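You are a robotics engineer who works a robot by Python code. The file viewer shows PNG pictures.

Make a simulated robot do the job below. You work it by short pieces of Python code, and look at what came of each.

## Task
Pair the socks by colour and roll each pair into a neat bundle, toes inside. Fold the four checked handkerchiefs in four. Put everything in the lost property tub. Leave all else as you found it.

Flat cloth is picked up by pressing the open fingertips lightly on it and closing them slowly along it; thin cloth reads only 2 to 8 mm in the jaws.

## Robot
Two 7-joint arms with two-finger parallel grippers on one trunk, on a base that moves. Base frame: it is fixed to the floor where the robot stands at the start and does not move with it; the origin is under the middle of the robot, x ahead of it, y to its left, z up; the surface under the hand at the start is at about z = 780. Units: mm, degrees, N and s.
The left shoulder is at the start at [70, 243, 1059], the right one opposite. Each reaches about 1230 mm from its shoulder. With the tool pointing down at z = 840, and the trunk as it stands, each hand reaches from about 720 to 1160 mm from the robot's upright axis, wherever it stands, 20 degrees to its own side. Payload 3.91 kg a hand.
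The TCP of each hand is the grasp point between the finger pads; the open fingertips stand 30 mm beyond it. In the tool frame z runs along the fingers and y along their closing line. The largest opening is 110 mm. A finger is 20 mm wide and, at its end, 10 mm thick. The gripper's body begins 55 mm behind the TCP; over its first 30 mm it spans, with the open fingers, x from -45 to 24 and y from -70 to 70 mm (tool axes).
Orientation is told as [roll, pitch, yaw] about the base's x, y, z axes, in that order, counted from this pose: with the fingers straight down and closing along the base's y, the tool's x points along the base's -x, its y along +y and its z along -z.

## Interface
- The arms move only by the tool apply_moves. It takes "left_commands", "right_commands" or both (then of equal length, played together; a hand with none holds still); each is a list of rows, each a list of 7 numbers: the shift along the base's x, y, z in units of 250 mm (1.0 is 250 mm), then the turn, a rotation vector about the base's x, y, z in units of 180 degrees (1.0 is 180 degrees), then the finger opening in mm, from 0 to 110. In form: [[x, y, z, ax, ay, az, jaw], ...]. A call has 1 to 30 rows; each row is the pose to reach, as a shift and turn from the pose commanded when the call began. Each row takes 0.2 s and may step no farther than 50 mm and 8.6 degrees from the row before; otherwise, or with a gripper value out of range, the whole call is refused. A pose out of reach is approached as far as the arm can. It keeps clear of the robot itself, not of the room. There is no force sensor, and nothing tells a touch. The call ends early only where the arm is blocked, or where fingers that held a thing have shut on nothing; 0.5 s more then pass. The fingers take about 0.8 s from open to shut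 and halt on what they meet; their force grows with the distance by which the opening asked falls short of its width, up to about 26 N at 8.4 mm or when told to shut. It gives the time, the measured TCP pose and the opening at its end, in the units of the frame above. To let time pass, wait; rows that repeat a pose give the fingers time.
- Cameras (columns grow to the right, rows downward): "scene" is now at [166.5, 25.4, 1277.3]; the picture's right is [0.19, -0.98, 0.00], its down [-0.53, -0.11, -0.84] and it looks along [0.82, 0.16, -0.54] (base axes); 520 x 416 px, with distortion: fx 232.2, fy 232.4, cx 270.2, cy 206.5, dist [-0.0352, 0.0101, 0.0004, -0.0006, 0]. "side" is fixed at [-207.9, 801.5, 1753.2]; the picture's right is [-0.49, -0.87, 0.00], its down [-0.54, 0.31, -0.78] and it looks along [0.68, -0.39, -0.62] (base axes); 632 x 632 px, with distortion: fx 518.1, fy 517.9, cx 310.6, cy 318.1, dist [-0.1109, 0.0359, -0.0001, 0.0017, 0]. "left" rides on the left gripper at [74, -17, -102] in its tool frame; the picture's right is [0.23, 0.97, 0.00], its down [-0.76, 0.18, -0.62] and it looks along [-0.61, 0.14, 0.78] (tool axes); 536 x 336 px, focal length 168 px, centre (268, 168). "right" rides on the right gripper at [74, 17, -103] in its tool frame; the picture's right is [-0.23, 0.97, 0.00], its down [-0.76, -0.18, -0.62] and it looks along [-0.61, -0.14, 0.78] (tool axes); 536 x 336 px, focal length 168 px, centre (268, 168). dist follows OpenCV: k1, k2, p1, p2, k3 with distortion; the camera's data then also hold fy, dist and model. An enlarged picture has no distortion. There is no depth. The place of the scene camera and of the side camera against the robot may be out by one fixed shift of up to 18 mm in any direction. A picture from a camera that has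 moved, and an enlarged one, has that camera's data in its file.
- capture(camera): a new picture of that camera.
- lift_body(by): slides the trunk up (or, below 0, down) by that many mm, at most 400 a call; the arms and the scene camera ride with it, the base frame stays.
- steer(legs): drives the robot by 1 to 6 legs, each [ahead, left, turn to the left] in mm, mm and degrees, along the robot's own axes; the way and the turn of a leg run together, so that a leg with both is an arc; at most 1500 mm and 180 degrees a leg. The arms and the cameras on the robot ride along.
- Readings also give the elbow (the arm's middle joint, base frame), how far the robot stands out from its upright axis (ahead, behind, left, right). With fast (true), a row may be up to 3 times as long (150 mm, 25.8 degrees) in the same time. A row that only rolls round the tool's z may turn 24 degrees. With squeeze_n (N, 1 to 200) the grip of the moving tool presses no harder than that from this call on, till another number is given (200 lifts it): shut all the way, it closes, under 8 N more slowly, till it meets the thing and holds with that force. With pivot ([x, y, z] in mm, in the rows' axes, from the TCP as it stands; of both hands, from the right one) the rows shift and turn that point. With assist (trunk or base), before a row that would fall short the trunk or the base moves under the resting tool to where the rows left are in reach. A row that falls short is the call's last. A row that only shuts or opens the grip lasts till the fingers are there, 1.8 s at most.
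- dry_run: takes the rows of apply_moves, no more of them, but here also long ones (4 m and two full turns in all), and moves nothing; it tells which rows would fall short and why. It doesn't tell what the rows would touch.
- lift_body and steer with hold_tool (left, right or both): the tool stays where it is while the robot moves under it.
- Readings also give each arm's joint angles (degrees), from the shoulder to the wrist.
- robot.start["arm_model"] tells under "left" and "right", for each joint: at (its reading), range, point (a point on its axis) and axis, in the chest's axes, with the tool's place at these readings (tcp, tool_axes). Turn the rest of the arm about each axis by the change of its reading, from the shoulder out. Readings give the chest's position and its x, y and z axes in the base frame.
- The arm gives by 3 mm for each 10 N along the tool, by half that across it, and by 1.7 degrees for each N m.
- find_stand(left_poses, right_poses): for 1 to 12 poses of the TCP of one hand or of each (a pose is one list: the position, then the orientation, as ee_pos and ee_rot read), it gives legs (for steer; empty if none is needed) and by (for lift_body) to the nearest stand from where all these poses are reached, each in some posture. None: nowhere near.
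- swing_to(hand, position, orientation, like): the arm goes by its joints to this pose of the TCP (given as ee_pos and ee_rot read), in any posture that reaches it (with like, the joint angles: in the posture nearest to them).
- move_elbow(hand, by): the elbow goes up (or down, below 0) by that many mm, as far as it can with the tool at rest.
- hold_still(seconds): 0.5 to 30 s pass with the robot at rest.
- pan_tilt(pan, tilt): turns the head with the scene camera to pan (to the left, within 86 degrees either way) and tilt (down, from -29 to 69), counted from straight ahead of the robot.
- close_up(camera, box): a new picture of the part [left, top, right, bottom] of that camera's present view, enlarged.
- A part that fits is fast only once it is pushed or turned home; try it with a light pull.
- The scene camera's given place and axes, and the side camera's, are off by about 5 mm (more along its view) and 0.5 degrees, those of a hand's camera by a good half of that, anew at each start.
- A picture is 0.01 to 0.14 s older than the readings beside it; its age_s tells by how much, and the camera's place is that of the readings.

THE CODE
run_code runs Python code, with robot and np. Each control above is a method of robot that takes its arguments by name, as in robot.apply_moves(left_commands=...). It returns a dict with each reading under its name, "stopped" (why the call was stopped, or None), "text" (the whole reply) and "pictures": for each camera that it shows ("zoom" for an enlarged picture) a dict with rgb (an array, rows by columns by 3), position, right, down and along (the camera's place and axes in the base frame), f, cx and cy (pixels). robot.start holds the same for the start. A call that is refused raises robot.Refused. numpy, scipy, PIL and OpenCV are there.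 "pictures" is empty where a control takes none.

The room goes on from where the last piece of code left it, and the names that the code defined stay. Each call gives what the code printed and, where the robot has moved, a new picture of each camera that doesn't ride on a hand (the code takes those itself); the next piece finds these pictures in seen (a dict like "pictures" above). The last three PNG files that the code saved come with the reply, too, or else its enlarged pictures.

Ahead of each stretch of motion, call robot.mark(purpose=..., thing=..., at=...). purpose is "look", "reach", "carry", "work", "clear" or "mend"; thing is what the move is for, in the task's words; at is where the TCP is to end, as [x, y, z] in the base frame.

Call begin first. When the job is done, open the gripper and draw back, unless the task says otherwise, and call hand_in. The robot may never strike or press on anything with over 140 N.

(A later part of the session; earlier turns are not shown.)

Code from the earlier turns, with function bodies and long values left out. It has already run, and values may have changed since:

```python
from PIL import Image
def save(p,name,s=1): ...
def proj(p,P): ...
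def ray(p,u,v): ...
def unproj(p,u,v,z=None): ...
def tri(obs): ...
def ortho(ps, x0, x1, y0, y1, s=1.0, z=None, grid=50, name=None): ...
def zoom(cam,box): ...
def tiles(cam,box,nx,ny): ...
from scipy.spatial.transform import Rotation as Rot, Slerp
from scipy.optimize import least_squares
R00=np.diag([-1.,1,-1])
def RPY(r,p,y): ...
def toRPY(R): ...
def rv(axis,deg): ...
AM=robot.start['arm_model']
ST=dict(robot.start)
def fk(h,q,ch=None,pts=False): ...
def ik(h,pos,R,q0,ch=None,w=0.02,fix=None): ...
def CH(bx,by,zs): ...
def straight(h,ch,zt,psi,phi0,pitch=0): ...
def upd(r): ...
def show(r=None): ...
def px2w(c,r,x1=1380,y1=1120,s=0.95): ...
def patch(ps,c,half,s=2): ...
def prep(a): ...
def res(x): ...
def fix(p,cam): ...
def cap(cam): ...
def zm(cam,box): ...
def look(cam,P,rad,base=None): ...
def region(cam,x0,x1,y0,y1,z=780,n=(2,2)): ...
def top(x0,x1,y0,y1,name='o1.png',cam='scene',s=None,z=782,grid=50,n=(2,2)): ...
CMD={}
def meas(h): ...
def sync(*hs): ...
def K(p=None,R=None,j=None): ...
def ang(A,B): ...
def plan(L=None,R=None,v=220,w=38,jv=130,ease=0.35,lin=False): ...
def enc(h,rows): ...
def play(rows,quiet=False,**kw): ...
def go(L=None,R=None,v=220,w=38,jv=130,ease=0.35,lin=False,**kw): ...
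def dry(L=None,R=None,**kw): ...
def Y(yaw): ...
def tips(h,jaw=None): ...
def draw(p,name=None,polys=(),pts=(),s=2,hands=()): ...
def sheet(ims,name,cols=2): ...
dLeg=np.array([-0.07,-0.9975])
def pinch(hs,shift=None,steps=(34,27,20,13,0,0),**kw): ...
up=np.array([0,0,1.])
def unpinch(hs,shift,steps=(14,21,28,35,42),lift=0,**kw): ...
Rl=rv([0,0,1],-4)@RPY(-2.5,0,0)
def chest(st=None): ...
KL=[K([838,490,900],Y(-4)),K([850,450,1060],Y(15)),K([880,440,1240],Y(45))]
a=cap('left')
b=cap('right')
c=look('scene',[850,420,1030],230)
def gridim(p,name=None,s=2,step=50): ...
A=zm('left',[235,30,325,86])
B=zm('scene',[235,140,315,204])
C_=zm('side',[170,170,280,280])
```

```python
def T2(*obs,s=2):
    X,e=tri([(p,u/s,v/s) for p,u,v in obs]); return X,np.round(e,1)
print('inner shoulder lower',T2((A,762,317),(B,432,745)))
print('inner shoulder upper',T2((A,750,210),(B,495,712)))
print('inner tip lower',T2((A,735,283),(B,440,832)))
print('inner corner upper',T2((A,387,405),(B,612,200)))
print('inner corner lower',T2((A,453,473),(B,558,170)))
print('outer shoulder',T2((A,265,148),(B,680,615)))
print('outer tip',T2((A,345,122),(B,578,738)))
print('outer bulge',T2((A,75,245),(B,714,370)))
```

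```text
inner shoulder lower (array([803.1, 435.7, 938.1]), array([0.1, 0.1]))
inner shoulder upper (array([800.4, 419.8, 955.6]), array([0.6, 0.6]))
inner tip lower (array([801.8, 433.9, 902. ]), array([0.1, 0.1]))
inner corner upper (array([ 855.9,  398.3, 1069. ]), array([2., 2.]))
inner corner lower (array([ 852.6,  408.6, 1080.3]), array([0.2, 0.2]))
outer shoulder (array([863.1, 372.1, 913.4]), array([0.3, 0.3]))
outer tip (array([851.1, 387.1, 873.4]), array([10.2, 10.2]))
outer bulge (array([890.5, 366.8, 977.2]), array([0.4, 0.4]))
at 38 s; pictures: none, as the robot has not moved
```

```python
def spin(psi,pit,roll=0):
    # tool z at azimuth psi, pitched down; roll 0 = tool x down
    z=rv([0,0,1],psi)@rv([0,1,0],pit)@np.array([1.,0,0]); y=rv([0,0,1],psi)@np.array([0,1.,0]); x=np.cross(y,z)
    return np.array([x,y,z]).T@rv([0,0,1],roll)
def ikfix(h,pos,zdir,fixd,q0,ch=None):
    free=[i for i in range(7) if i not in fixd]; rg=np.array(AM[h]['range'])
    def full(x):
        q=np.array(q0,float); q[free]=x
        for i,v in fixd.items(): q[i]=v
        return q
    def f(x):
        p,R=fk(h,full(x),ch); return [*(p-pos),*(R[:,2]-zdir)*300]
    s=least_squares(f,np.array(q0,float)[free],bounds=(rg[free,0],rg[free,1])); return full(s.x),np.linalg.norm(s.fun)
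for psi in (-15,-5,5):
  for j5 in (-160,-150,-140):
    Rg=spin(psi,26); q,e=ikfix('right',np.array([853,250,928.]),Rg[:,2],{4:j5,6:-166},[50,50,-90,120,-160,50,-166])
    p,R,P=fk('right',q,None,True); print(psi,q,round(e,1),'roll',np.degrees(Rot.from_matrix(Rg.T@R).as_rotvec())[2].round(),'elbow',P[3])
for pos,R in [((900,290,1240),Y(62)),((930,240,1260),RPY(0,20,50)),((880,180,1020),RPY(0,20,50))]:
    q,e=ik('left',np.array(pos),R,ST['left_joint angles']); print(pos,q,round(e,1))
for psi,phi,pit,z in [(50,-75,20,940),(55,-75,20,940),(55,-80,15,940),(60,-75,15,940)]:
    q,e=straight('right',chest(),z,psi,phi,pit)
    p,R,P=fk('right',[*q,-160,0,-168],None,True); print(psi,phi,pit,q,round(e,1),'tcp',p,'elbow',P[3],'roll',np.degrees(Rot.from_matrix(spin(psi,pit).T@R).as_rotvec())[2].round())
```

```text
-15 [  98.9   21.1 -147.   126.1 -160.    95.  -166. ] 30.6 roll -135.0 elbow [ 810.6    9.9 1400.8]
-15 [ 101.3   16.5 -147.   125.3 -150.    94.2 -166. ] 62.3 roll -137.0 elbow [ 820.    51.2 1424.7]
-15 [ 103.8   11.9 -147.   124.3 -140.    92.9 -166. ] 94.5 roll -138.0 elbow [ 825.1   94.  1449.1]
-5 [ 101.1   21.1 -147.   127.1 -160.    89.4 -166. ] 66.2 roll -129.0 elbow [ 808.6   10.1 1420.6]
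-5 [ 103.7   16.3 -147.   126.3 -150.    88.8 -166. ] 98.1 roll -130.0 elbow [ 817.3   53.1 1445.9]
-5 [ 106.2   11.5 -147.   125.3 -140.    87.6 -166. ] 130.3 roll -131.0 elbow [ 821.3   97.5 1471.4]
5 [ -11.5  -23.    11.5  127.6 -160.    52.7 -166. ] 37.7 roll 53.0 elbow [227.4 385.2 859.9]
5 [ -12.2  -23.    14.1  126.4 -150.    50.8 -166. ] 64.7 roll 60.0 elbow [221.1 383.6 860.2]
5 [ -13.3  -23.    15.7  124.7 -140.    47.7 -166. ] 91.0 roll 68.0 elbow [211.4 382.6 861.3]
(900, 290, 1240) [ 92.2  15.7 -84.1 101.3  92.9 -95.9 147.3] 0.0
(930, 240, 1260) [ 87.2  13.  -77.   91.4 102.8 -89.8 128.8] 0.0
(880, 180, 1020) [ 73.3   8.9 -86.5  91.2  88.3 -78.  129.6] 0.0
50 -75 20 [ 35.4  71.2 -69.8 118.2] 0.0 tcp [868.3 151.9 940.1] elbow [ 431.9 -318.7 1193.7] roll -27.0
55 -75 20 [ 36.2  71.4 -73.3 122.3] 0.0 tcp [824.6 187.8 940.1] elbow [ 432.  -319.2 1195.2] roll -24.0
55 -80 15 [ 15.9  68.3 -54.5 125.5] 0.0 tcp [785.9 214.6 940.1] elbow [ 384.5 -309.4 1141.6] roll -18.0
60 -75 15 [ 27.1  66.5 -66.7 125.5] 0.0 tcp [781.1 257.  940.1] elbow [ 426.8 -300.  1141.6] roll -18.0
at 38 s; pictures: none, as the robot has not moved
```

```python
def family(h,pos,R,elbz,ch=None,seeds=None):
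    rg=np.array(AM[h]['range']); out=[]
    sg=1 if h=='right' else -1
    for s5,s6,s7 in seeds or [(a,b,c) for a in (-140,-40,40,140) for b in (-60,60) for c in (-120,0,120)]:
        def f(q):
            p,Rt,P=fk(h,q,ch,True); return [*(p-pos),*(np.degrees(Rot.from_matrix(Rt@R.T).as_rotvec())*4),(P[3][2]-elbz)*.3]
        s=least_squares(f,[50,45,-85,120,s5,s6,s7],bounds=(rg[:,0],rg[:,1]),max_nfev=40)
        if np.linalg.norm(s.fun)<2 and not any(np.abs(s.x-o).max()<3 for o in out): out.append(s.x)
    return out
for psi in (-5,15):
  for roll in (0,180):
    for ez in (1100,1250):
        for q in family('right',np.array([853,250,928.]),spin(psi,26,roll),ez): print(psi,roll,ez,q,'sum',round(q[4]+q[6]),fk('right',q,None,True)[2][3])
```

```text
-5 0 1100 [ 46.2  51.1 -87.2 128.  -16.3 -81.9  94.3] sum 78 [ 566.8 -213.9 1100. ]
-5 0 1100 [ 46.2  51.1 -87.2 128.  163.7  81.9 -85.7] sum 78 [ 566.9 -213.9 1100. ]
-5 0 1250 [  78.3   44.8 -124.4  128.    -8.8  -87.2  117.7] sum 109 [ 693. -175. 1250.]
-5 180 1100 [ 46.2  51.1 -87.2 128.  -16.3 -81.9 -85.7] sum -102 [ 566.8 -213.9 1100. ]
-5 180 1100 [ 46.2  51.1 -87.2 128.  163.7  81.9  94.3] sum 258 [ 566.9 -213.9 1100. ]
-5 180 1250 [  78.3   44.9 -124.4  128.    -8.8  -87.2  -62.3] sum -71 [ 692.9 -175.  1250. ]
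15 0 1100 [ 37.   57.  -76.1 128.3 -15.5 -56.4  81.2] sum 66 [ 502.7 -250.7 1100. ]
15 0 1100 [ 37.3  57.  -76.6 128.2 164.   56.5 -98.2] sum 66 [ 503.8 -250.8 1101.1]
15 0 1250 [  75.9   53.3 -121.6  128.3  -19.2  -63.7  107.6] sum 88 [ 634.3 -230.9 1250. ]
15 0 1250 [  76.    53.3 -121.6  128.3  160.8   63.7  -72.4] sum 88 [ 634.4 -230.8 1250. ]
15 180 1100 [ 37.   57.  -76.1 128.3 -15.4 -56.4 -98.8] sum -114 [ 502.7 -250.7 1100. ]
15 180 1100 [ 37.3  57.  -76.6 128.3 164.   56.5  81.8] sum 246 [ 503.8 -250.8 1101.1]
15 180 1250 [  75.9   53.3 -121.5  128.3  -19.1  -63.7  -72.4] sum -92 [ 634.3 -230.9 1250. ]
15 180 1250 [  75.9   53.3 -121.6  128.3  160.8   63.7  107.6] sum 268 [ 634.4 -230.9 1250. ]
at 38 s; pictures: none, as the robot has not moved
```

```python
for z in (1030,1130):
  for psi,pit in ((0,26),(12,26)):
    for ez in (z+60,z+160,z+260):
        for q in family('right',np.array([853,250,z]),spin(psi,pit,0),ez,seeds=[(-150,60,-120),(160,60,-90)]): print(z,psi,ez,q,'sum',round(q[4]+q[6]),fk('right',q,None,True)[2][3])
  for ez in (z+360,z+460):
    for q in family('left',np.array([900,290,z+312]),Y(72),ez,seeds=[(90,-95,150)]): print('  left',ez,q)
```

```text
left 1390 [  92.9   13.7  -73.8   98.7   95.  -106.1  157.5]
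  left 1490 [104.8  15.6 -87.8  98.7 104.6 -93.7 155.3]
  left 1490 [ 103.9   13.5  -76.3   93.9  104.7 -105.4  155.5]
  left 1590 [116.5  14.8 -91.8  93.9 115.4 -93.  150.9]
at 38 s; pictures: none, as the robot has not moved
```

```python
for z in (928,1080,1180):
  for psi,pit in ((10,26),(10,40)):
    for ez in (z+60,z+160,z+260):
        for q in family('right',np.array([853,250,z]),spin(psi,pit,0),ez,seeds=[(-15,-60,90)]): print(z,psi,pit,ez,q,'flip',round(q[4]-180),round(q[6]-180),fk('right',q,None,True)[2][3])
```

```text
928 10 26 988 [ 13.7  47.8 -48.6 128.5 -13.6 -57.9  63.8] flip -194 -116 [ 413.3 -199.6  988. ]
928 10 26 1088 [ 36.3  55.3 -75.6 128.5 -16.3 -62.4  82.8] flip -196 -97 [ 506.9 -241.2 1088. ]
928 10 26 1188 [  62.4   55.1 -105.8  128.5  -17.2  -67.    99.6] flip -197 -80 [ 596.1 -239.5 1188. ]
928 10 40 988 [ 17.1  46.5 -46.7 129.1   4.9 -68.1  54.1] flip -175 -126 [ 438.  -191.2  988. ]
928 10 40 1088 [ 37.2  54.4 -70.8 129.1   4.5 -66.8  71.4] flip -175 -109 [ 517.3 -235.9 1088. ]
928 10 40 1188 [ 61.4  55.6 -98.6 129.1   3.8 -65.7  87.6] flip -176 -92 [ 592.5 -242.  1188. ]
1080 10 26 1140 [ 45.1  57.9 -69.1 139.1   0.5 -71.   74.6] flip -179 -105 [ 534.2 -256.5 1140. ]
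1080 10 26 1240 [ 68.8  59.6 -95.4 139.1  -0.4 -71.   88.6] flip -180 -91 [ 585.  -264.2 1240. ]
1080 10 26 1340 [  90.9   55.8 -120.1  139.1   -1.4  -71.2  102.6] flip -181 -77 [ 633.1 -245.2 1340. ]
1080 10 40 1140 [ 46.8  56.  -64.3 138.2  20.1 -77.6  66.9] flip -160 -113 [ 552.1 -246.4 1140. ]
1080 10 40 1240 [ 68.4  58.9 -88.3 138.2  20.6 -73.1  79.2] flip -159 -101 [ 591.1 -260.2 1240. ]
1080 10 40 1340 [  90.1   56.7 -112.5  138.2   20.1  -68.7   91.7] flip -160 -88 [ 627.6 -249.5 1340. ]
1180 10 26 1240 [ 66.2  60.3 -78.4 143.3  13.3 -75.5  78.4] flip -167 -102 [ 578.5 -268.3 1240. ]
1180 10 26 1340 [  89.    60.2 -103.2  143.3   12.7  -72.8   90.5] flip -167 -89 [ 602.6 -267.5 1340. ]
1180 10 26 1440 [ 108.7   55.4 -125.1  143.3   11.4  -70.2  103.2] flip -169 -77 [ 624.4 -244.1 1440. ]
1180 10 40 1240 [ 66.7  58.4 -72.1 141.2  33.  -80.7  71.4] flip -147 -109 [ 593.9 -258.3 1240. ]
1180 10 40 1340 [ 88.1  59.6 -95.7 141.2  33.8 -74.1  81.5] flip -146 -98 [ 607.8 -263.9 1340. ]
1180 10 40 1440 [ 108.3   56.3 -118.1  141.2   33.3  -67.5   92. ] flip -147 -88 [ 619.4 -248.  1440. ]
at 38 s; pictures: none, as the robot has not moved
```

```python
Pg=np.array([852,240,935.]); Rg=spin(14,19,180)
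qs=family('right',Pg,Rg,1170,seeds=[(150,60,95)]); print(qs); qg=qs[0]
def pathcheck(h,qa,qb,n=9):
    pa=fk(h,qa)[0]; pb=fk(h,qb)[0]
    for t in np.linspace(0,1,n):
        q=np.array(qa)*(1-t)+np.array(qb)*t; p,R,P=fk(h,q,None,True)
        pts=[p+R@np.array(a) for a in ([0,70,30],[0,-70,30],[95,17,-100],[-45,70,-55],[-45,-70,-55])]
        u=(pb-pa)/max(np.linalg.norm(pb-pa),1e-6); s=np.clip((p-pa)@u,0,np.linalg.norm(pb-pa))
        print(f'{t:.2f}',p,'dev',round(np.linalg.norm(p-pa-s*u)),'minz',round(min(a[2] for a in pts)),'maxy',round(max(a[1] for a in pts)),'wrist',P[5])
q0=np.array(ST['right_joint angles'])
pathcheck('right',q0,qg)
qm=(q0+qg)/2; qm[5]=0; qm[1]+=8; qm[3]-=6
print('via',qm); pathcheck('right',q0,qm,5); pathcheck('right',qm,qg,5)
```

```text
[array([ 55.5,  58.3, -99.8, 128.1, 151.9,  61. ,  99.9])]
0.00 [663.7 261.4 882.2] dev 0 minz 852 maxy 353 wrist [ 663.   260.9 1072.2]
0.12 [560.8 271.3 905.8] dev 106 minz 842 maxy 358 wrist [ 666.   254.1 1063. ]
0.25 [499.9 296.4 982. ] dev 195 minz 907 maxy 353 wrist [ 668.7  246.9 1053.7]
0.38 [ 504.7  325.  1077.3] dev 260 minz 989 maxy 373 wrist [ 671.   239.4 1044.3]
0.50 [ 573.4  343.2 1151.8] dev 296 minz 1014 maxy 398 wrist [ 673.   231.5 1034.9]
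0.62 [ 679.7  340.8 1174.5] dev 291 minz 1063 maxy 397 wrist [ 674.7  223.3 1025.4]
0.75 [ 784.   316.5 1134.5] dev 223 minz 1037 maxy 377 wrist [ 676.1  214.7 1015.9]
0.88 [ 848.5  278.1 1044.5] dev 116 minz 960 maxy 347 wrist [ 677.1  205.8 1006.4]
1.00 [852. 240. 935.] dev 0 minz 910 maxy 315 wrist [677.8 196.6 996.9]
via [  61.    63.2 -102.7  125.4   13.1    0.    35.7]
0.00 [663.7 261.4 882.2] dev 0 minz 852 maxy 353 wrist [ 663.   260.9 1072.2]
0.25 [592.6 306.2 901.4] dev 86 minz 843 maxy 356 wrist [ 678.4  234.4 1054.8]
0.50 [603.7 351.5 955. ] dev 130 minz 879 maxy 400 wrist [ 691.8  205.  1037.8]
0.75 [686.1 356.6 976.5] dev 100 minz 917 maxy 402 wrist [ 702.9  172.8 1021.5]
1.00 [767.5 305.2 934.8] dev 0 minz 883 maxy 351 wrist [ 711.6  138.1 1006. ]
0.00 [767.5 305.2 934.8] dev 0 minz 883 maxy 351 wrist [ 711.6  138.1 1006. ]
0.25 [753.4 335.5 983.9] dev 59 minz 930 maxy 382 wrist [ 703.6  153.2 1003.1]
0.50 [ 789.5  331.4 1022.9] dev 94 minz 942 maxy 368 wrist [ 695.3  167.9 1000.6]
0.75 [ 840.6  293.3 1007.2] dev 80 minz 927 maxy 358 wrist [686.7 182.4 998.5]
1.00 [852. 240. 935.] dev 0 minz 910 maxy 315 wrist [677.8 196.6 996.9]
at 38 s; pictures: none, as the robot has not moved
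```

```python
Pg=np.array([876,115,940.]); Rg=spin(10,19,180)
qs=family('right',Pg,Rg,1160,seeds=[(150,60,95)]); print(qs); qg=qs[0]
qm=(q0+qg)/2; qm[5]=0; qm[:4]=qg[:4]+[0,6,0,0]
print('via',qm); pathcheck('right',q0,qm,5); pathcheck('right',qm,qg,5)
pathcheck('right',q0,qg,9)
qw=qg.copy(); qw[5]=0; p,R=fk('right',qw); print('W',p,np.degrees(np.arctan2(R[1,2],R[0,2])),np.degrees(np.arcsin(-R[2,2])))
for pos,R in [((925,165,1250),Y(70))]:
    q,e=ik('left',np.array(pos),R,ST['left_joint angles']); print(pos,q,round(e,1))
```

```text
[array([ 29.9,  68.2, -68. , 125.4, 153.4,  46.6,  94.1])]
via [ 29.9  74.2 -68.  125.4  13.8   0.   32.7]
0.00 [663.7 261.4 882.2] dev 0 minz 852 maxy 353 wrist [ 663.   260.9 1072.2]
0.25 [597.8 304.5 904.7] dev 82 minz 846 maxy 342 wrist [ 679.1  218.1 1053.1]
0.50 [626.1 327.7 963.9] dev 112 minz 888 maxy 376 wrist [ 689.8  163.3 1034.6]
0.75 [720.5 284.9 986.7] dev 97 minz 927 maxy 318 wrist [ 694.1   99.8 1020.2]
1.00 [795.3 177.6 947.9] dev 0 minz 892 maxy 237 wrist [ 693.1   31.4 1013.4]
0.00 [795.3 177.6 947.9] dev 0 minz 892 maxy 237 wrist [ 693.1   31.4 1013.4]
0.25 [797.  202.6 985.3] dev 45 minz 934 maxy 261 wrist [ 694.8   44.4 1010. ]
0.50 [ 829.4  192.9 1014.9] dev 76 minz 941 maxy 218 wrist [ 696.4   57.5 1007. ]
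0.75 [ 867.9  155.2 1001.7] dev 65 minz 923 maxy 216 wrist [ 697.9   70.6 1004.3]
1.00 [876. 115. 940.] dev 0 minz 915 maxy 189 wrist [ 699.2   83.8 1001.9]
0.00 [663.7 261.4 882.2] dev 0 minz 852 maxy 353 wrist [ 663.   260.9 1072.2]
0.12 [567.5 278.5 906.8] dev 101 minz 844 maxy 356 wrist [ 670.9  247.2 1063.1]
0.25 [519.3 308.3 984. ] dev 183 minz 908 maxy 346 wrist [ 678.1  230.7 1053.6]
0.38 [ 540.4  330.7 1077.4] dev 241 minz 993 maxy 374 wrist [ 684.5  211.6 1044. ]
0.50 [ 622.1  327.7 1146.2] dev 275 minz 1010 maxy 369 wrist [ 689.8  189.9 1034.3]
0.62 [ 731.5  292.4 1161.7] dev 272 minz 1051 maxy 332 wrist [ 693.9  166.  1025. ]
0.75 [ 827.4  232.7 1118.5] dev 209 minz 1024 maxy 280 wrist [ 696.8  140.1 1016.3]
0.88 [ 878.8  166.9 1034.2] dev 107 minz 949 maxy 231 wrist [ 698.6  112.6 1008.5]
1.00 [876. 115. 940.] dev 0 minz 915 maxy 189 wrist [ 699.2   83.8 1001.9]
W [793.5 240.3 950.1] 58.92013435640368 15.819716487571535
(925, 165, 1250) [ 93.4   2.2 -84.5  86.3  92.6 -95.7 153.8] 0.0
at 38 s; pictures: none, as the robot has not moved
```

```python
def swing(h,q,pos=None,R=None):
    p,Rr=fk(h,q); p=p if pos is None else pos; Rr=Rr if R is None else R
    r=upd(robot.swing_to(hand=h,position=list(map(float,p)),orientation=list(map(float,toRPY(Rr))),like=list(map(float,q))))
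    sync(h); print(h,'swing',r['stopped'],meas(h)[0],'q',ST[h+'_joint angles'],'wanted',np.array(q),'t',ST['t']); return r
robot.mark(purpose='reach',thing='toes of the yellow pair',at=list(map(float,Pg)))
swing('right',qm)
if np.abs(np.array(ST['right_joint angles'])[:4]-qm[:4]).max()<15: swing('right',qg)
```

```text
right swing None [796.  177.4 947.5] q [30.2, 74.0, -68.4, 125.2, 8.0, -0.2, 38.8] wanted [ 29.9  74.2 -68.  125.4  13.8   0.   32.7] t 42.5
right swing None [874.7 113.2 942. ] q [27.7, 68.1, -65.4, 125.6, 153.9, 46.2, 93.1] wanted [ 29.9  68.2 -68.  125.4 153.4  46.6  94.1] t 46.9
at 47 s; pictures: scene, side
```

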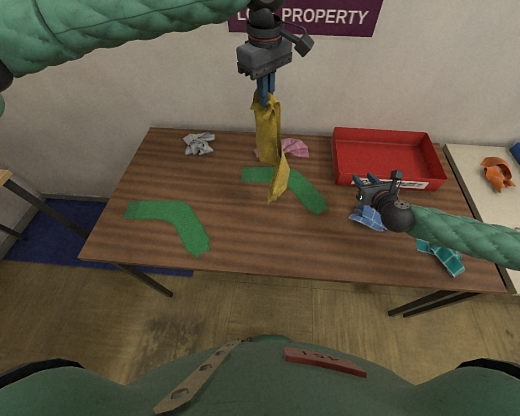

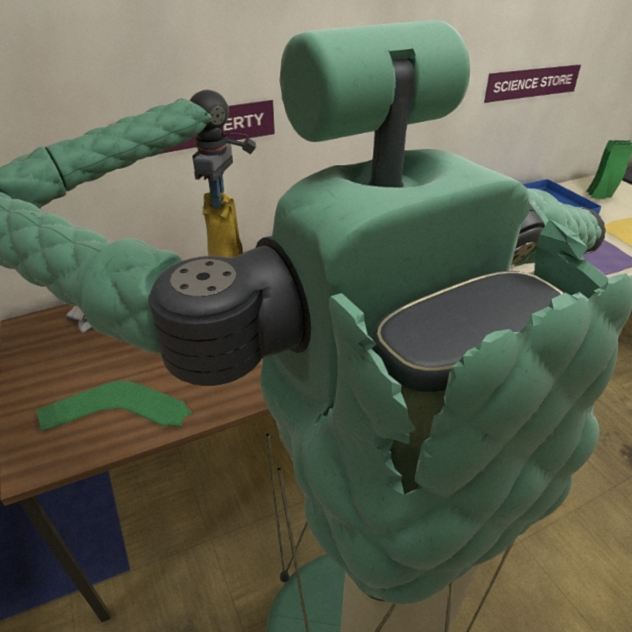

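```python
robot.mark(purpose='carry',thing='yellow pair of socks',at=[908,167,1254])
KL=[K([950,310,1258],Y(62)),K([985,182,1260],Y(77))]; KR=[K(j=60),K(j=80)]
go(KL,KR,v=130)
A=zm('left',[215,20,345,100]); B=look('scene',[915,125,960],110); C_=look('right',[930,125,950],110)
sheet([draw(x,s=1.3,hands=['right']) for x in (A,B,C_,cap('right'))],'z1.png')
```

```text
L cmd [ 985.  182. 1260.] err [-1.4 -1.8  2.4] rot [0.3, 0.1, 76.7] jaw 7.0 q [94.4, 2.6, -84.7, 79.6, 93.2, -96.0, 153.4] t 50.0
R cmd [874.7 113.2 942. ] err [ 0.5  0.9 -0.3] rot [-1.0, 70.9, -171.1] jaw 78.8 q [27.7, 67.8, -65.4, 125.7, 154.2, 46.6, 92.7] t 50.0
at 52 s; pictures: scene, side, z1.png
```

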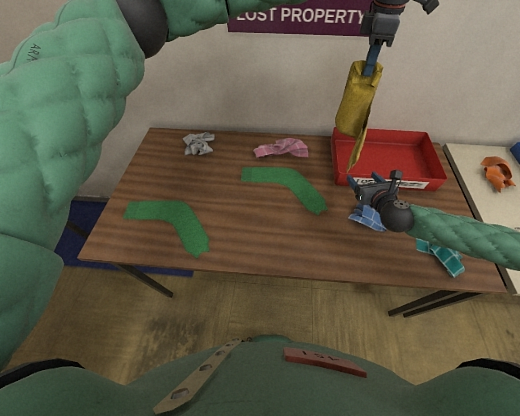

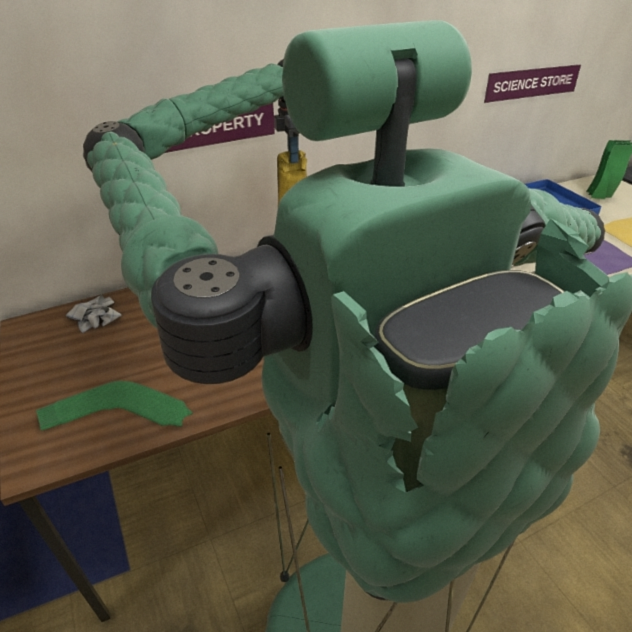

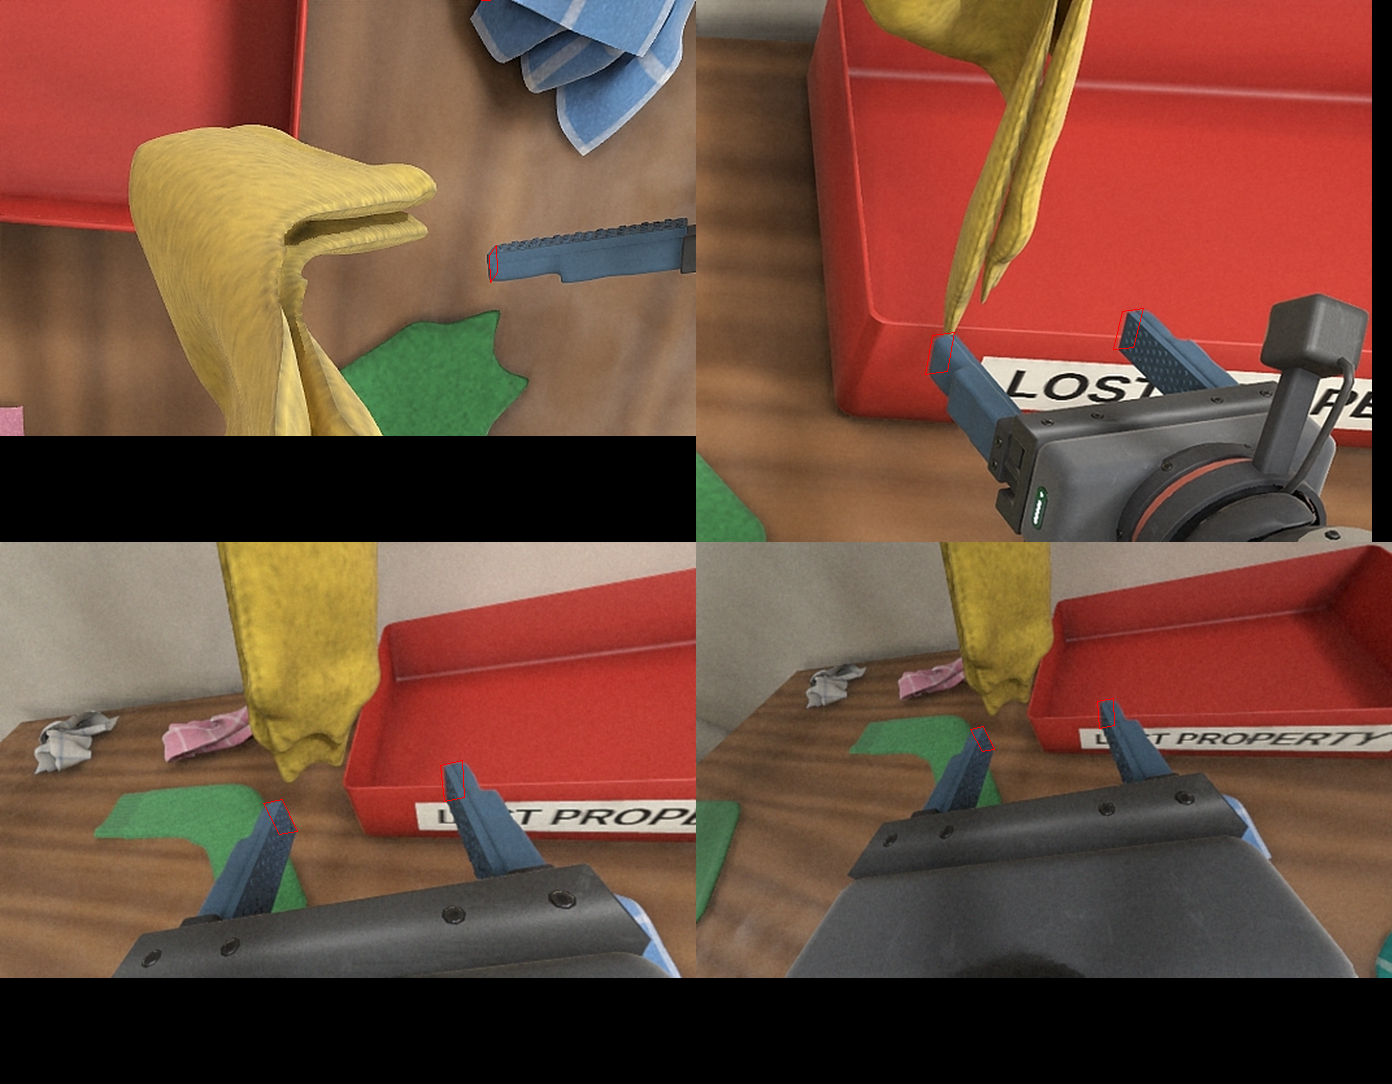

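```python
def intool(h,P): p,R=meas(h); return R.T@(np.array(P)-p)
for nm,obs in [('upper inner shoulder',((A,437,187),(B,1003-696,256),(C_,250,730-542))),('lower inner shoulder',((A,428,231),(B,950-696,292))),
               ('lower inner tip',((B,946-696,336),(C_,289,782-542))),('lower outer tip',((B,984-696,302),(C_,342,765-542))),('upper outer shoulder',((A,215,128),(C_,378,692-542)))]:
    Xp,e=T2(*obs,s=1.3); print(nm,Xp,e,'tool',intool('right',Xp))
print(meas('right')[1])
A2=zm('left',[215,20,345,100]); print(np.abs(A2['rgb'].astype(int)-A['rgb']).mean()); sheet([A,A2],'z1.png')
```

```text
upper inner shoulder [917.6 145.  973.1] [15.6  2.5 16.3] tool [ 45.  -23.3  34.3]
lower inner shoulder [925.8 152.3 937.9] [2.3 2.3] tool [ 14.7 -29.   54.6]
lower inner tip [908.2 158.5 937.3] [5.2 5.2] tool [  8.8 -38.   39.4]
lower outer tip [931.1 135.2 929. ] [1.5 1.5] tool [  7.1 -11.1  59.6]
upper outer shoulder [1009.2  119.4  922.8] [2.1 2.1] tool [ 25.7  17.8 131.7]
[[ 0.3  0.2  0.9]
 [ 0.1 -1.   0.2]
 [ 0.9 -0.  -0.3]]
14.76824027185501
at 54 s; pictures: z1.png
```

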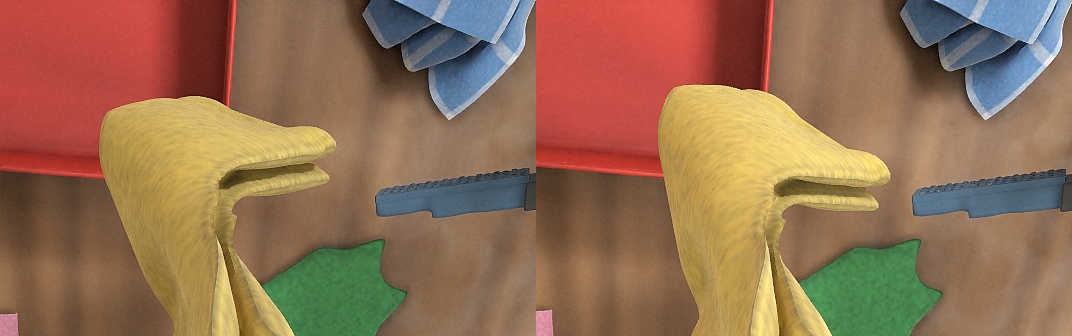

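```python
upd(robot.hold_still(seconds=2.5))
A=zm('left',[215,20,345,100]); B=zm('scene',[320,120,400,184]); C_=zm('right',[170,40,330,140]); A2=zm('left',[215,20,345,100])
sheet([draw(x,s=1.3) for x in (A,B,C_,A2)],'z1.png')
```

```text
at 56 s; pictures: scene, side, z1.png
```

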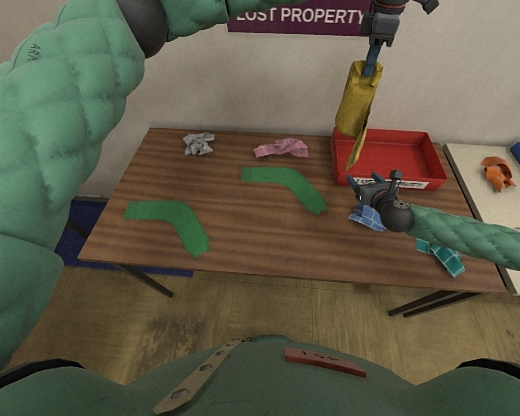

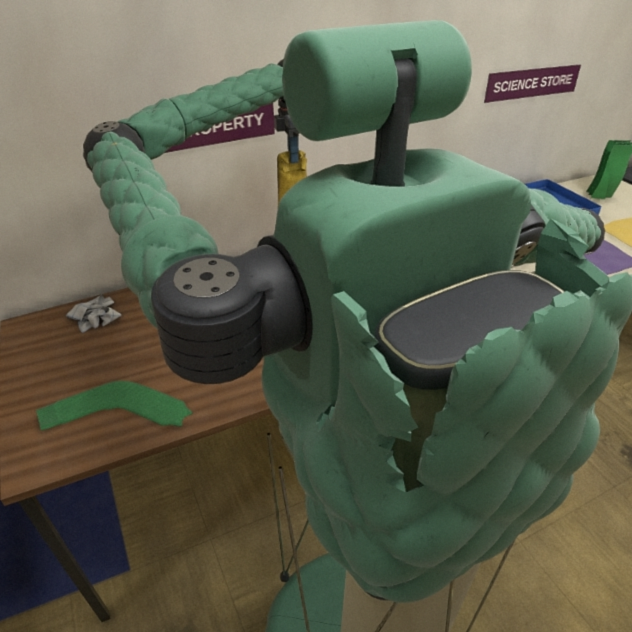

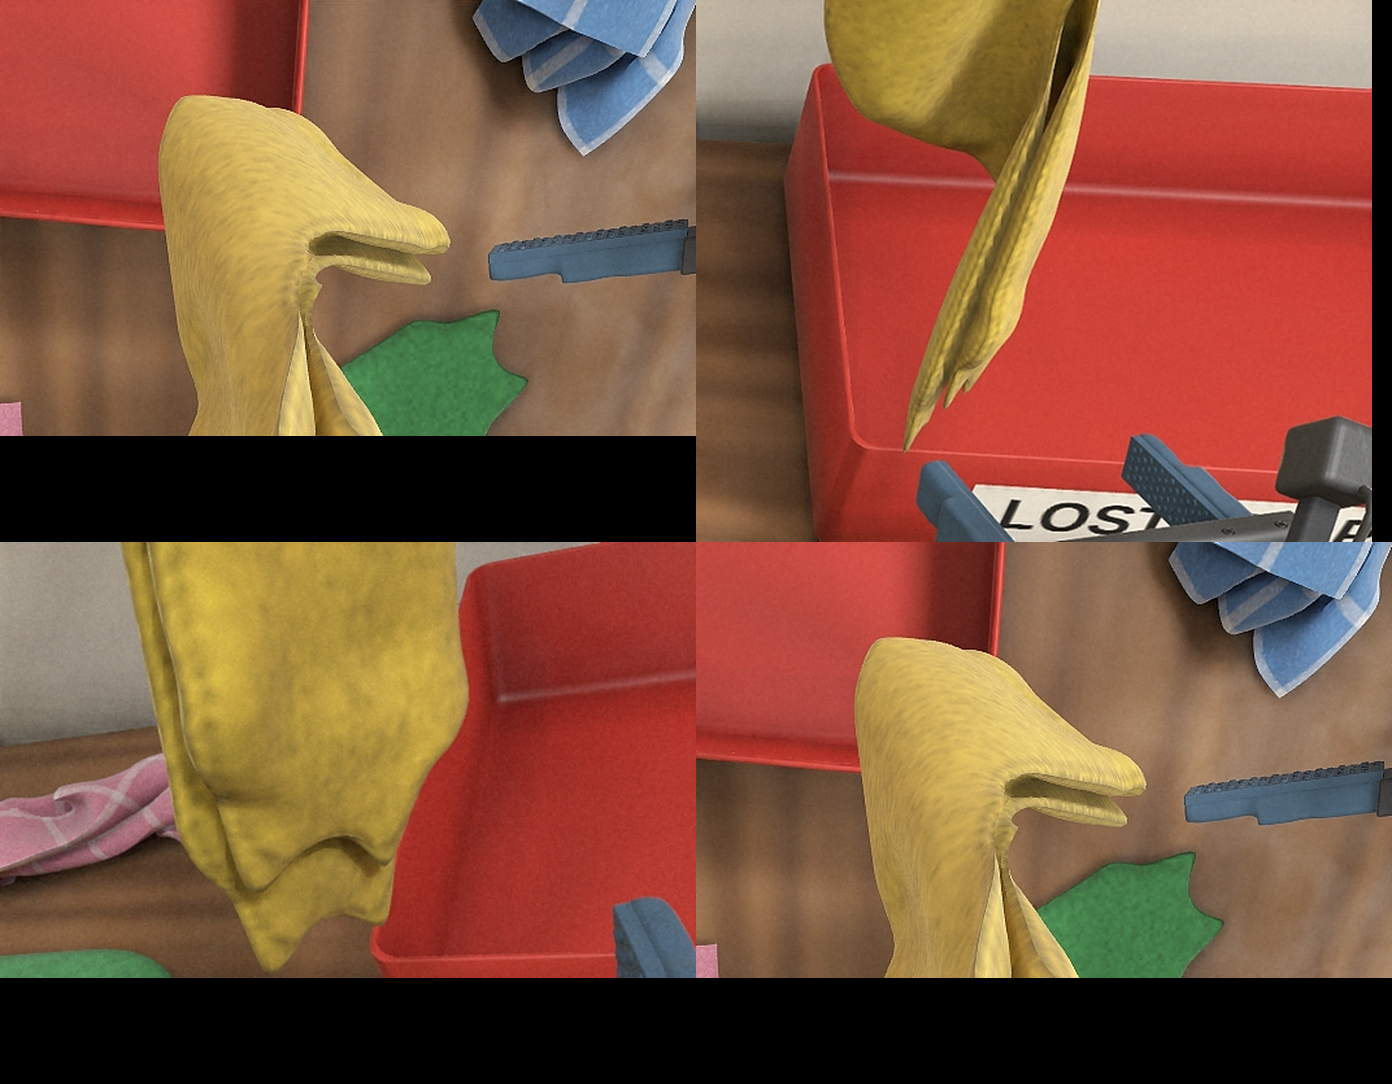

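```python
for nm,obs in [('upper inner shoulder',((A,449,246),(C_,188,770-542))),('lower inner shoulder',((A,430,279),(C_,188,855-542))),
               ('lower inner tip',((B,906-696,451),(C_,272,972-542))),('lower outer tip',((B,948-696,407),(C_,382,922-542))),('upper outer shoulder',((A,270,108),(C_,467,705-542))),
               ('inner corner up',((A,310,245),(B,1085-696,70)))]:
    Xp,e=T2(*obs,s=1.3); print(nm,Xp,e,'tool',intool('right',Xp))
```

```text
upper inner shoulder [921.6 152.4 976.5] [1.2 1.2] tool [ 49.5 -30.9  38.3]
lower inner shoulder [924.7 165.6 955.9] [0.6 0.6] tool [ 31.7 -43.3  50. ]
lower inner tip [924.3 163.3 918.1] [0. 0.] tool [ -4.3 -40.8  61.6]
lower outer tip [950.5 139.4 911.3] [3.9 3.9] tool [ -3.4 -12.8  84.3]
upper outer shoulder [988.2 112.3 941.2] [0.5 0.5] tool [ 35.6  20.2 105.2]
inner corner up [ 974.5  135.2 1075.7] [4.7 4.7] tool [159.4  -5.5  52.2]
at 56 s; pictures: none, as the robot has not moved
```

```python
for psi in (-12,-6,0):
  for pit in (19,22):
    for ez in (1130,1200):
        print(psi,pit,ez,family('right',np.array([948,143,957.]),spin(psi,pit,180),ez,seeds=[(150,60,95)]))
KR=[K([905,150,968],spin(-2,19,180),90),K([948,143,957],spin(-10,20,180),90)]
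dry(None,KR);
```

```text
-12 19 1130 [array([ 46.1,  56.4, -79.4, 120.3, 162.4,  74.9,  96.1])]
-12 19 1200 []
-12 22 1130 []
-12 22 1200 []
-6 19 1130 [array([ 43.5,  58.1, -76.5, 120.6, 161.6,  67.3,  93.6])]
-6 19 1200 [array([ 61.7,  58.5, -98.3, 120.6, 162.9,  70.5, 104.1])]
-6 22 1130 []
-6 22 1200 []
0 19 1130 [array([ 40.7,  59.6, -73.2, 120.6, 161.2,  59.5,  91.1])]
0 19 1200 [array([ 59.8,  60.5, -96.1, 120.6, 160.9,  62.9, 102.2])]
0 22 1130 []
0 22 1200 []
5 rows: every row is in reach
at 56 s; pictures: scene, side
```

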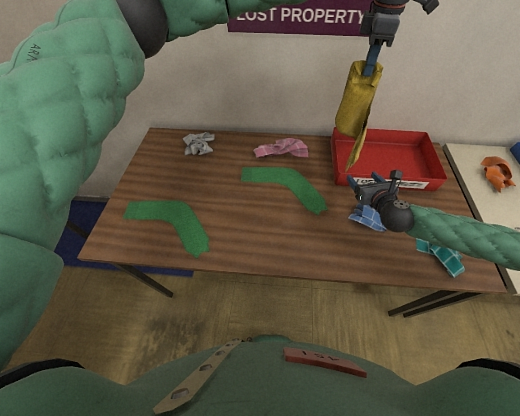

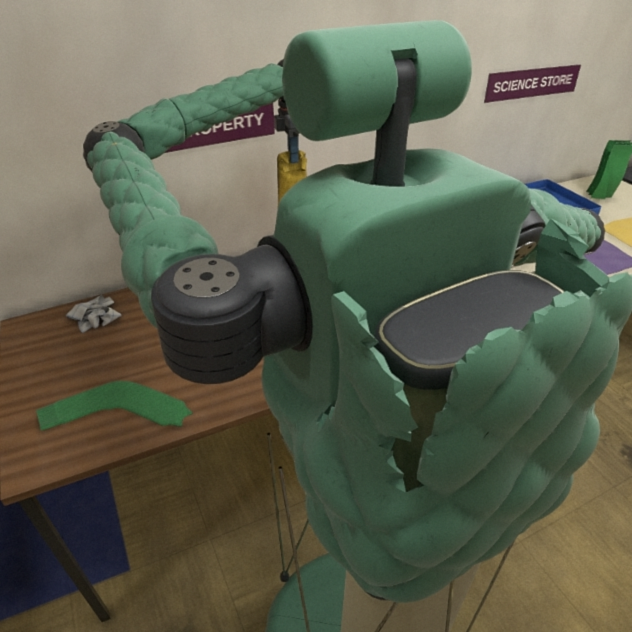

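```python
robot.mark(purpose='reach',thing='toes of the yellow pair',at=[952,143,955])
KR=[K([905,150,965],spin(-2,17,180),90),K([952,143,955],spin(-10,16,180),90)]; KL=[K(R=Y(81)),K(R=Y(85))]
go(KL,KR,v=70,w=20)
A=zm('left',[215,20,345,100]); B=look('scene',[950,143,965],80); C_=zm('right',[130,40,370,200])
sheet([draw(x,s=1.3) for x in (A,B,C_)],'z1.png')
```

```text
L cmd [ 985.  182. 1260.] err [-1.5 -2.3  2.4] rot [0.4, -0.1, 84.8] jaw 7.0 q [94.4, 2.5, -84.6, 79.5, 93.1, -96.1, 161.6] t 58.4
R cmd [952. 143. 955.] err [ 0.3 -0.1  0.5] rot [-0.1, 73.9, 170.3] jaw 88.1 q [31.4, 54.1, -62.4, 119.7, 156.7, 68.6, 88.5] t 58.4
at 59 s; pictures: scene, side, z1.png
```

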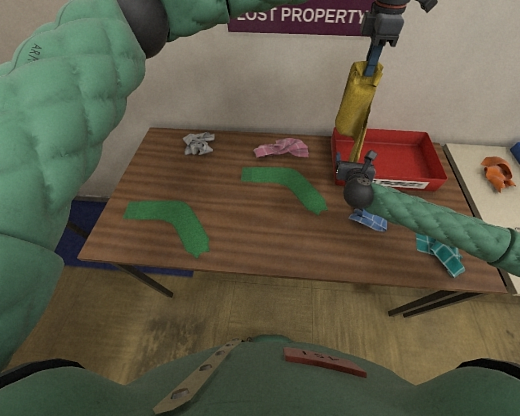

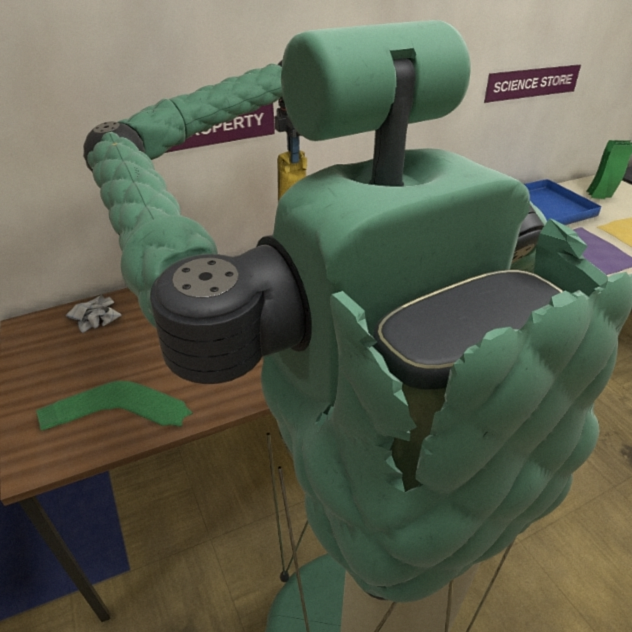

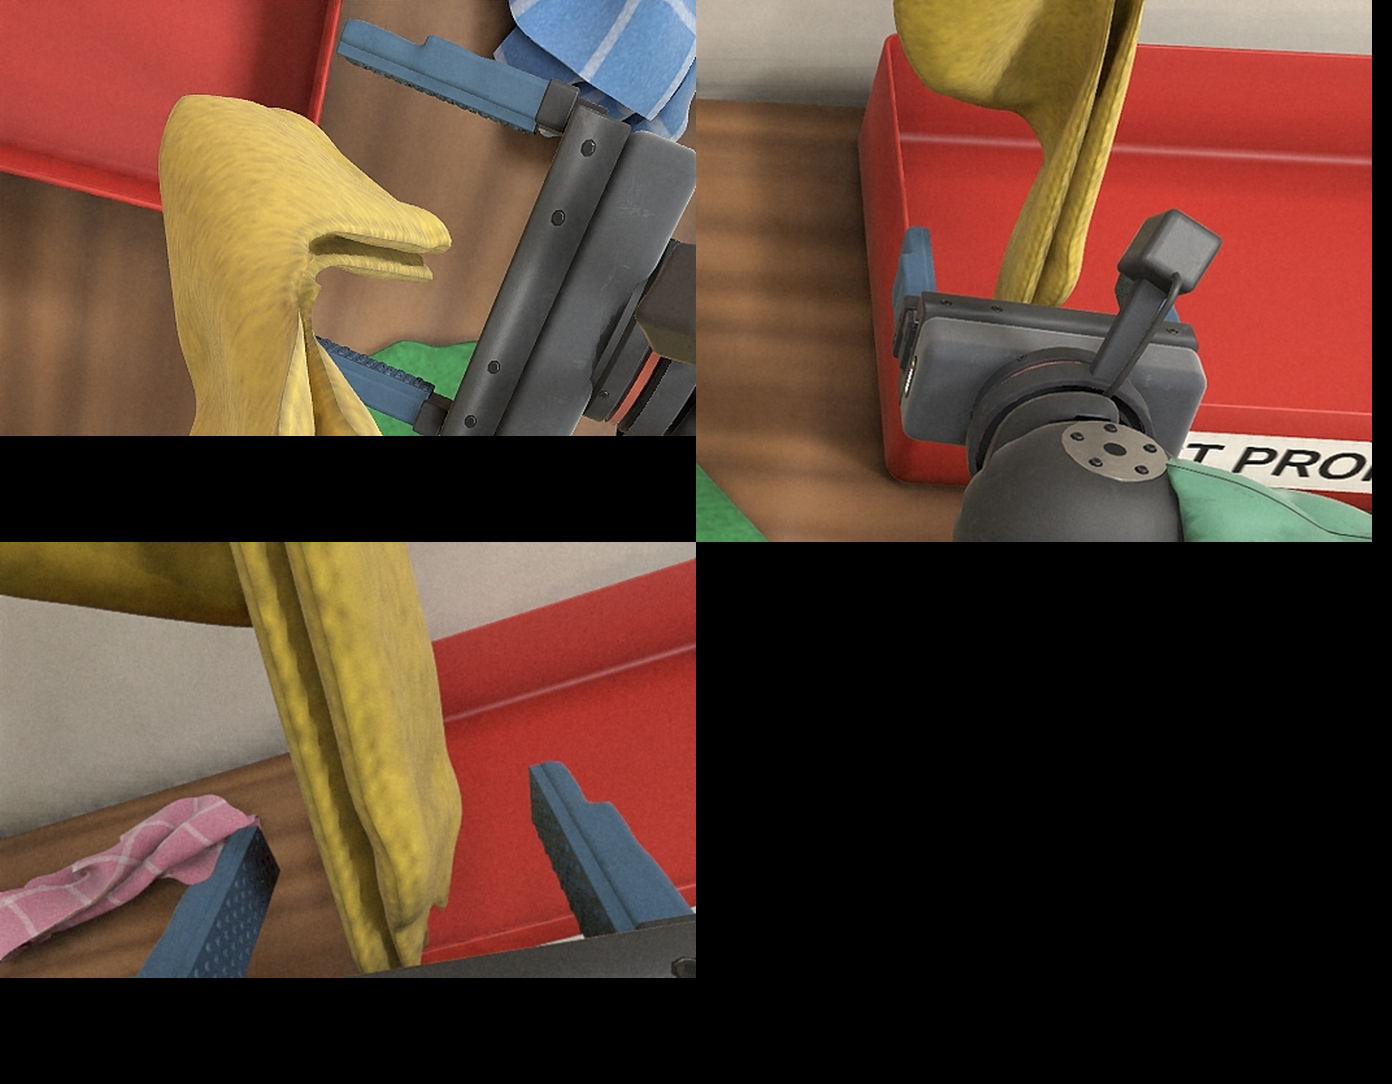

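```python
pinch(('right',),None,steps=(70,52,36,24,14,0,0))
A=zm('left',[215,20,345,100]); B=look('scene',[960,143,1000],130); C_=cap('right')
sheet([draw(x,s=1.3) for x in (A,B,C_,cap('left'))],'z1.png')
```

```text
R cmd [952. 143. 955.] err [ 0.2 -0.2  0. ] rot [0.2, 74.1, 170.0] jaw 4.1 q [31.2, 53.9, -62.3, 119.6, 156.3, 69.2, 88.5] t 66.2
at 66 s; pictures: scene, side, z1.png
```

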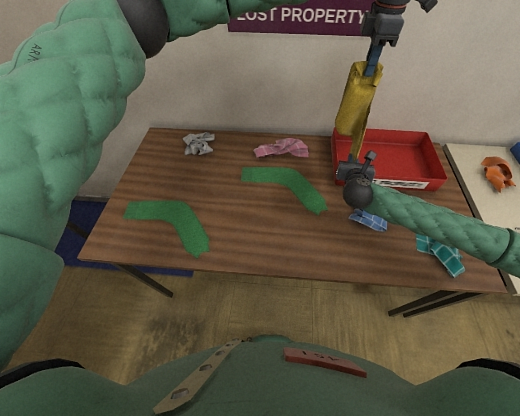

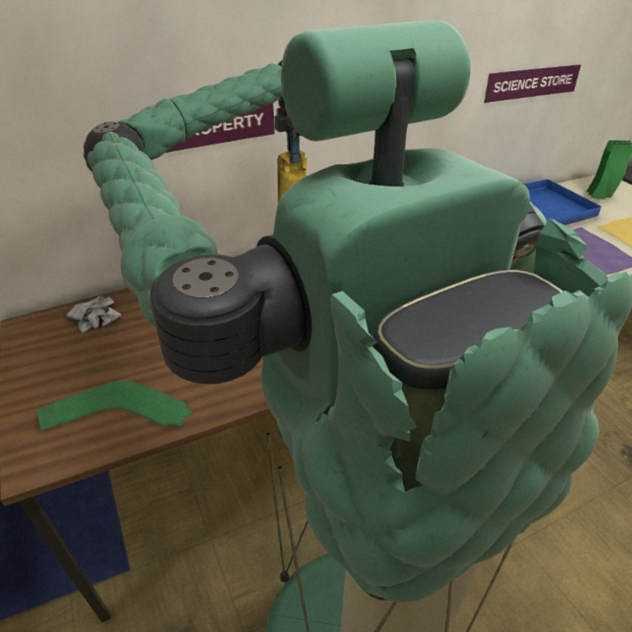

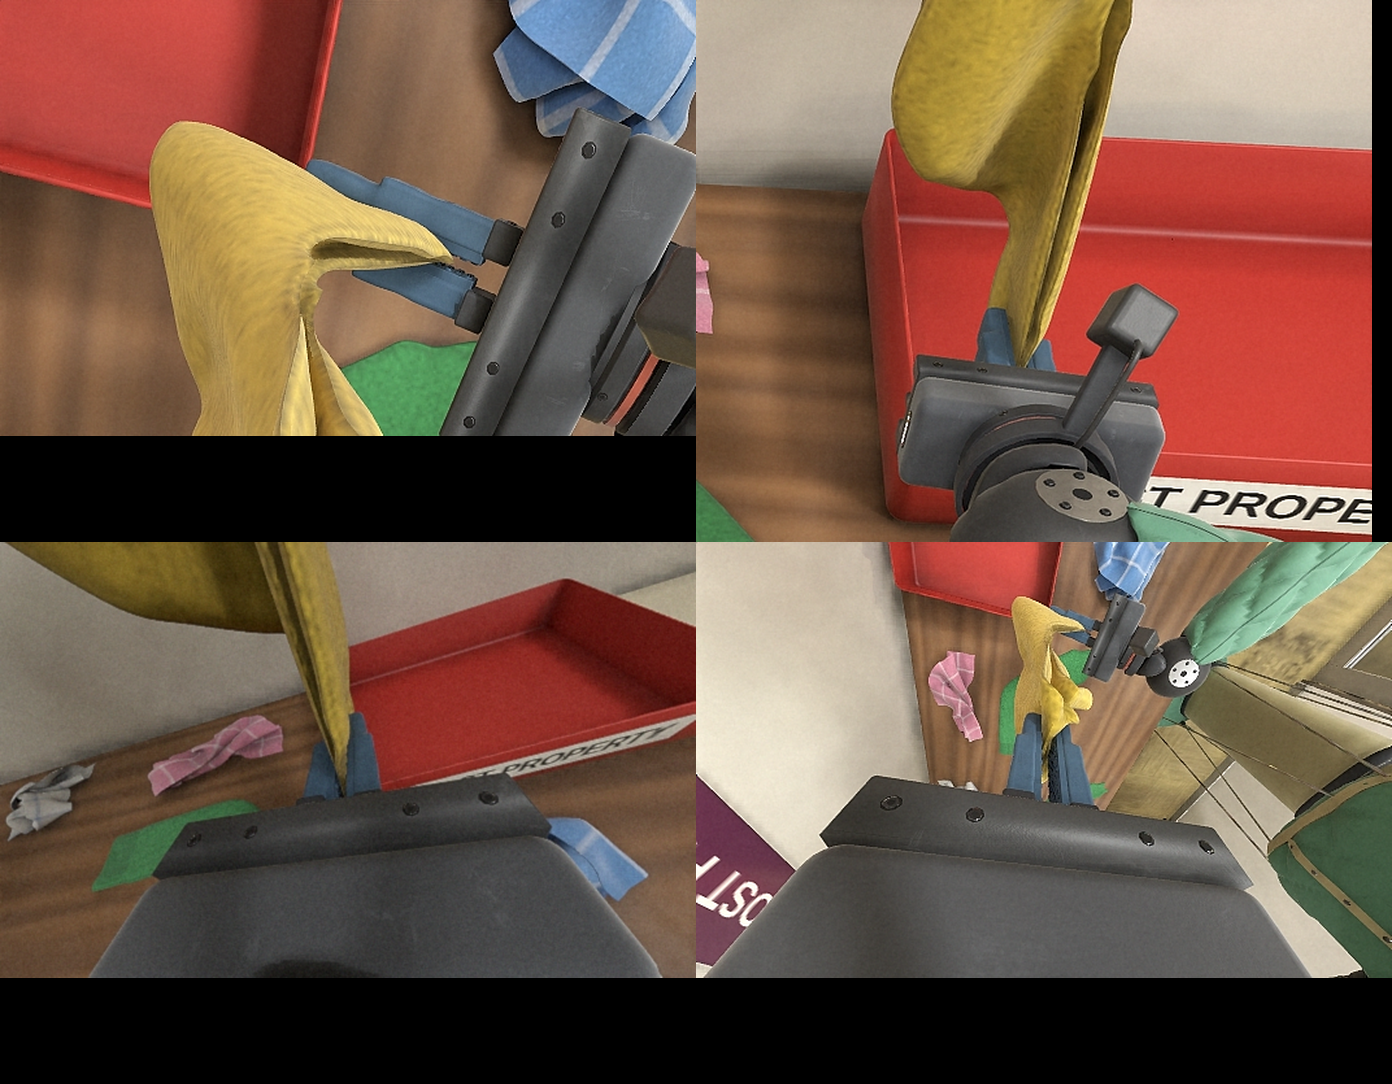

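```python
def frame(R):
    a=R[:,2]; l=np.cross(up,a); l/=np.linalg.norm(l); u=np.cross(a,l); return a,l,u
def psipit(R): a=R[:,2]; return np.degrees(np.arctan2(a[1],a[0])),np.degrees(np.arcsin(-a[2]))
def rollof(R): return np.degrees(Rot.from_matrix(spin(*psipit(R)).T@R).as_rotvec())[2]
def feed(p,R,a_,lat,D,twist=0,tilt=0,lean=0):
    a,l,u=frame(R); psi,pit=psipit(R)
    return K(p+a*a_+l*lat+u*D, rv(a,lean)@rv([0,0,1],psi+twist)@rv([0,1,0],pit+tilt)@R00)
qr=np.array(ST['right_joint angles']); off=meas('right')[0]-fk('right',qr)[0]
KL=[];KR=[]
for s,th,a_,lat,D,tw,ti in [(.33,10,-75,20,282,38,-30),(.66,40,-62,-8,275,-28,-25),(.97,100,-5,5,283,-18,-3)]:
    q=qr.copy(); q[5]*=1-s; p,R=fk('right',q); p=p+off; R=spin(*psipit(R),180-th)
    KR.append(K(p,R)); KL.append(feed(p,R,a_,lat,D,tw,ti)); print(p,psipit(R),KL[-1][0],toRPY(KL[-1][1]))
r=dry(KL,KR,v=100,w=30)
if 'every row' in r['text']:
    robot.mark(purpose='work',thing='rolling the yellow pair',at=list(map(float,KR[-1][0])))
    go(KL,KR,v=100,w=30)
    B=look('scene',CMD['right'][0]+up*130,190); sheet([draw(x,s=1.3) for x in (cap('left'),cap('right'),B)],'z1.png')
```

```text
[951.7 217.8 960.9] (np.float64(13.361048871889158), np.float64(14.081584812313652)) [ 943.   236.3 1252.6] [  0.  -15.9  51.4]
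[923.1 286.1 974. ] (np.float64(36.356301789523194), np.float64(10.039263557247914)) [ 917.3  271.8 1255.5] [  0.  -15.    8.4]
[874.6 334.6 991. ] (np.float64(57.35543893987197), np.float64(4.839358729164246)) [ 880.5  353.2 1273.5] [ 0.   1.8 39.4]
27 rows: every row is in reach
L cmd [ 880.5  353.2 1273.5] err [-1.4 -2.1  2.2] rot [0.2, 1.6, 39.1] jaw 6.7 q [96.2, 22.8, -84.6, 107.6, 98.8, -94.8, 124.1] t 71.9
R cmd [874.6 334.6 991. ] err [ 1.  -0.4  0.2] rot [85.2, -9.8, -31.8] jaw 4.1 q [46.9, 56.9, -81.4, 119.4, 100.6, 10.9, 36.1] t 71.9
at 72 s; pictures: scene, side, z1.png
```

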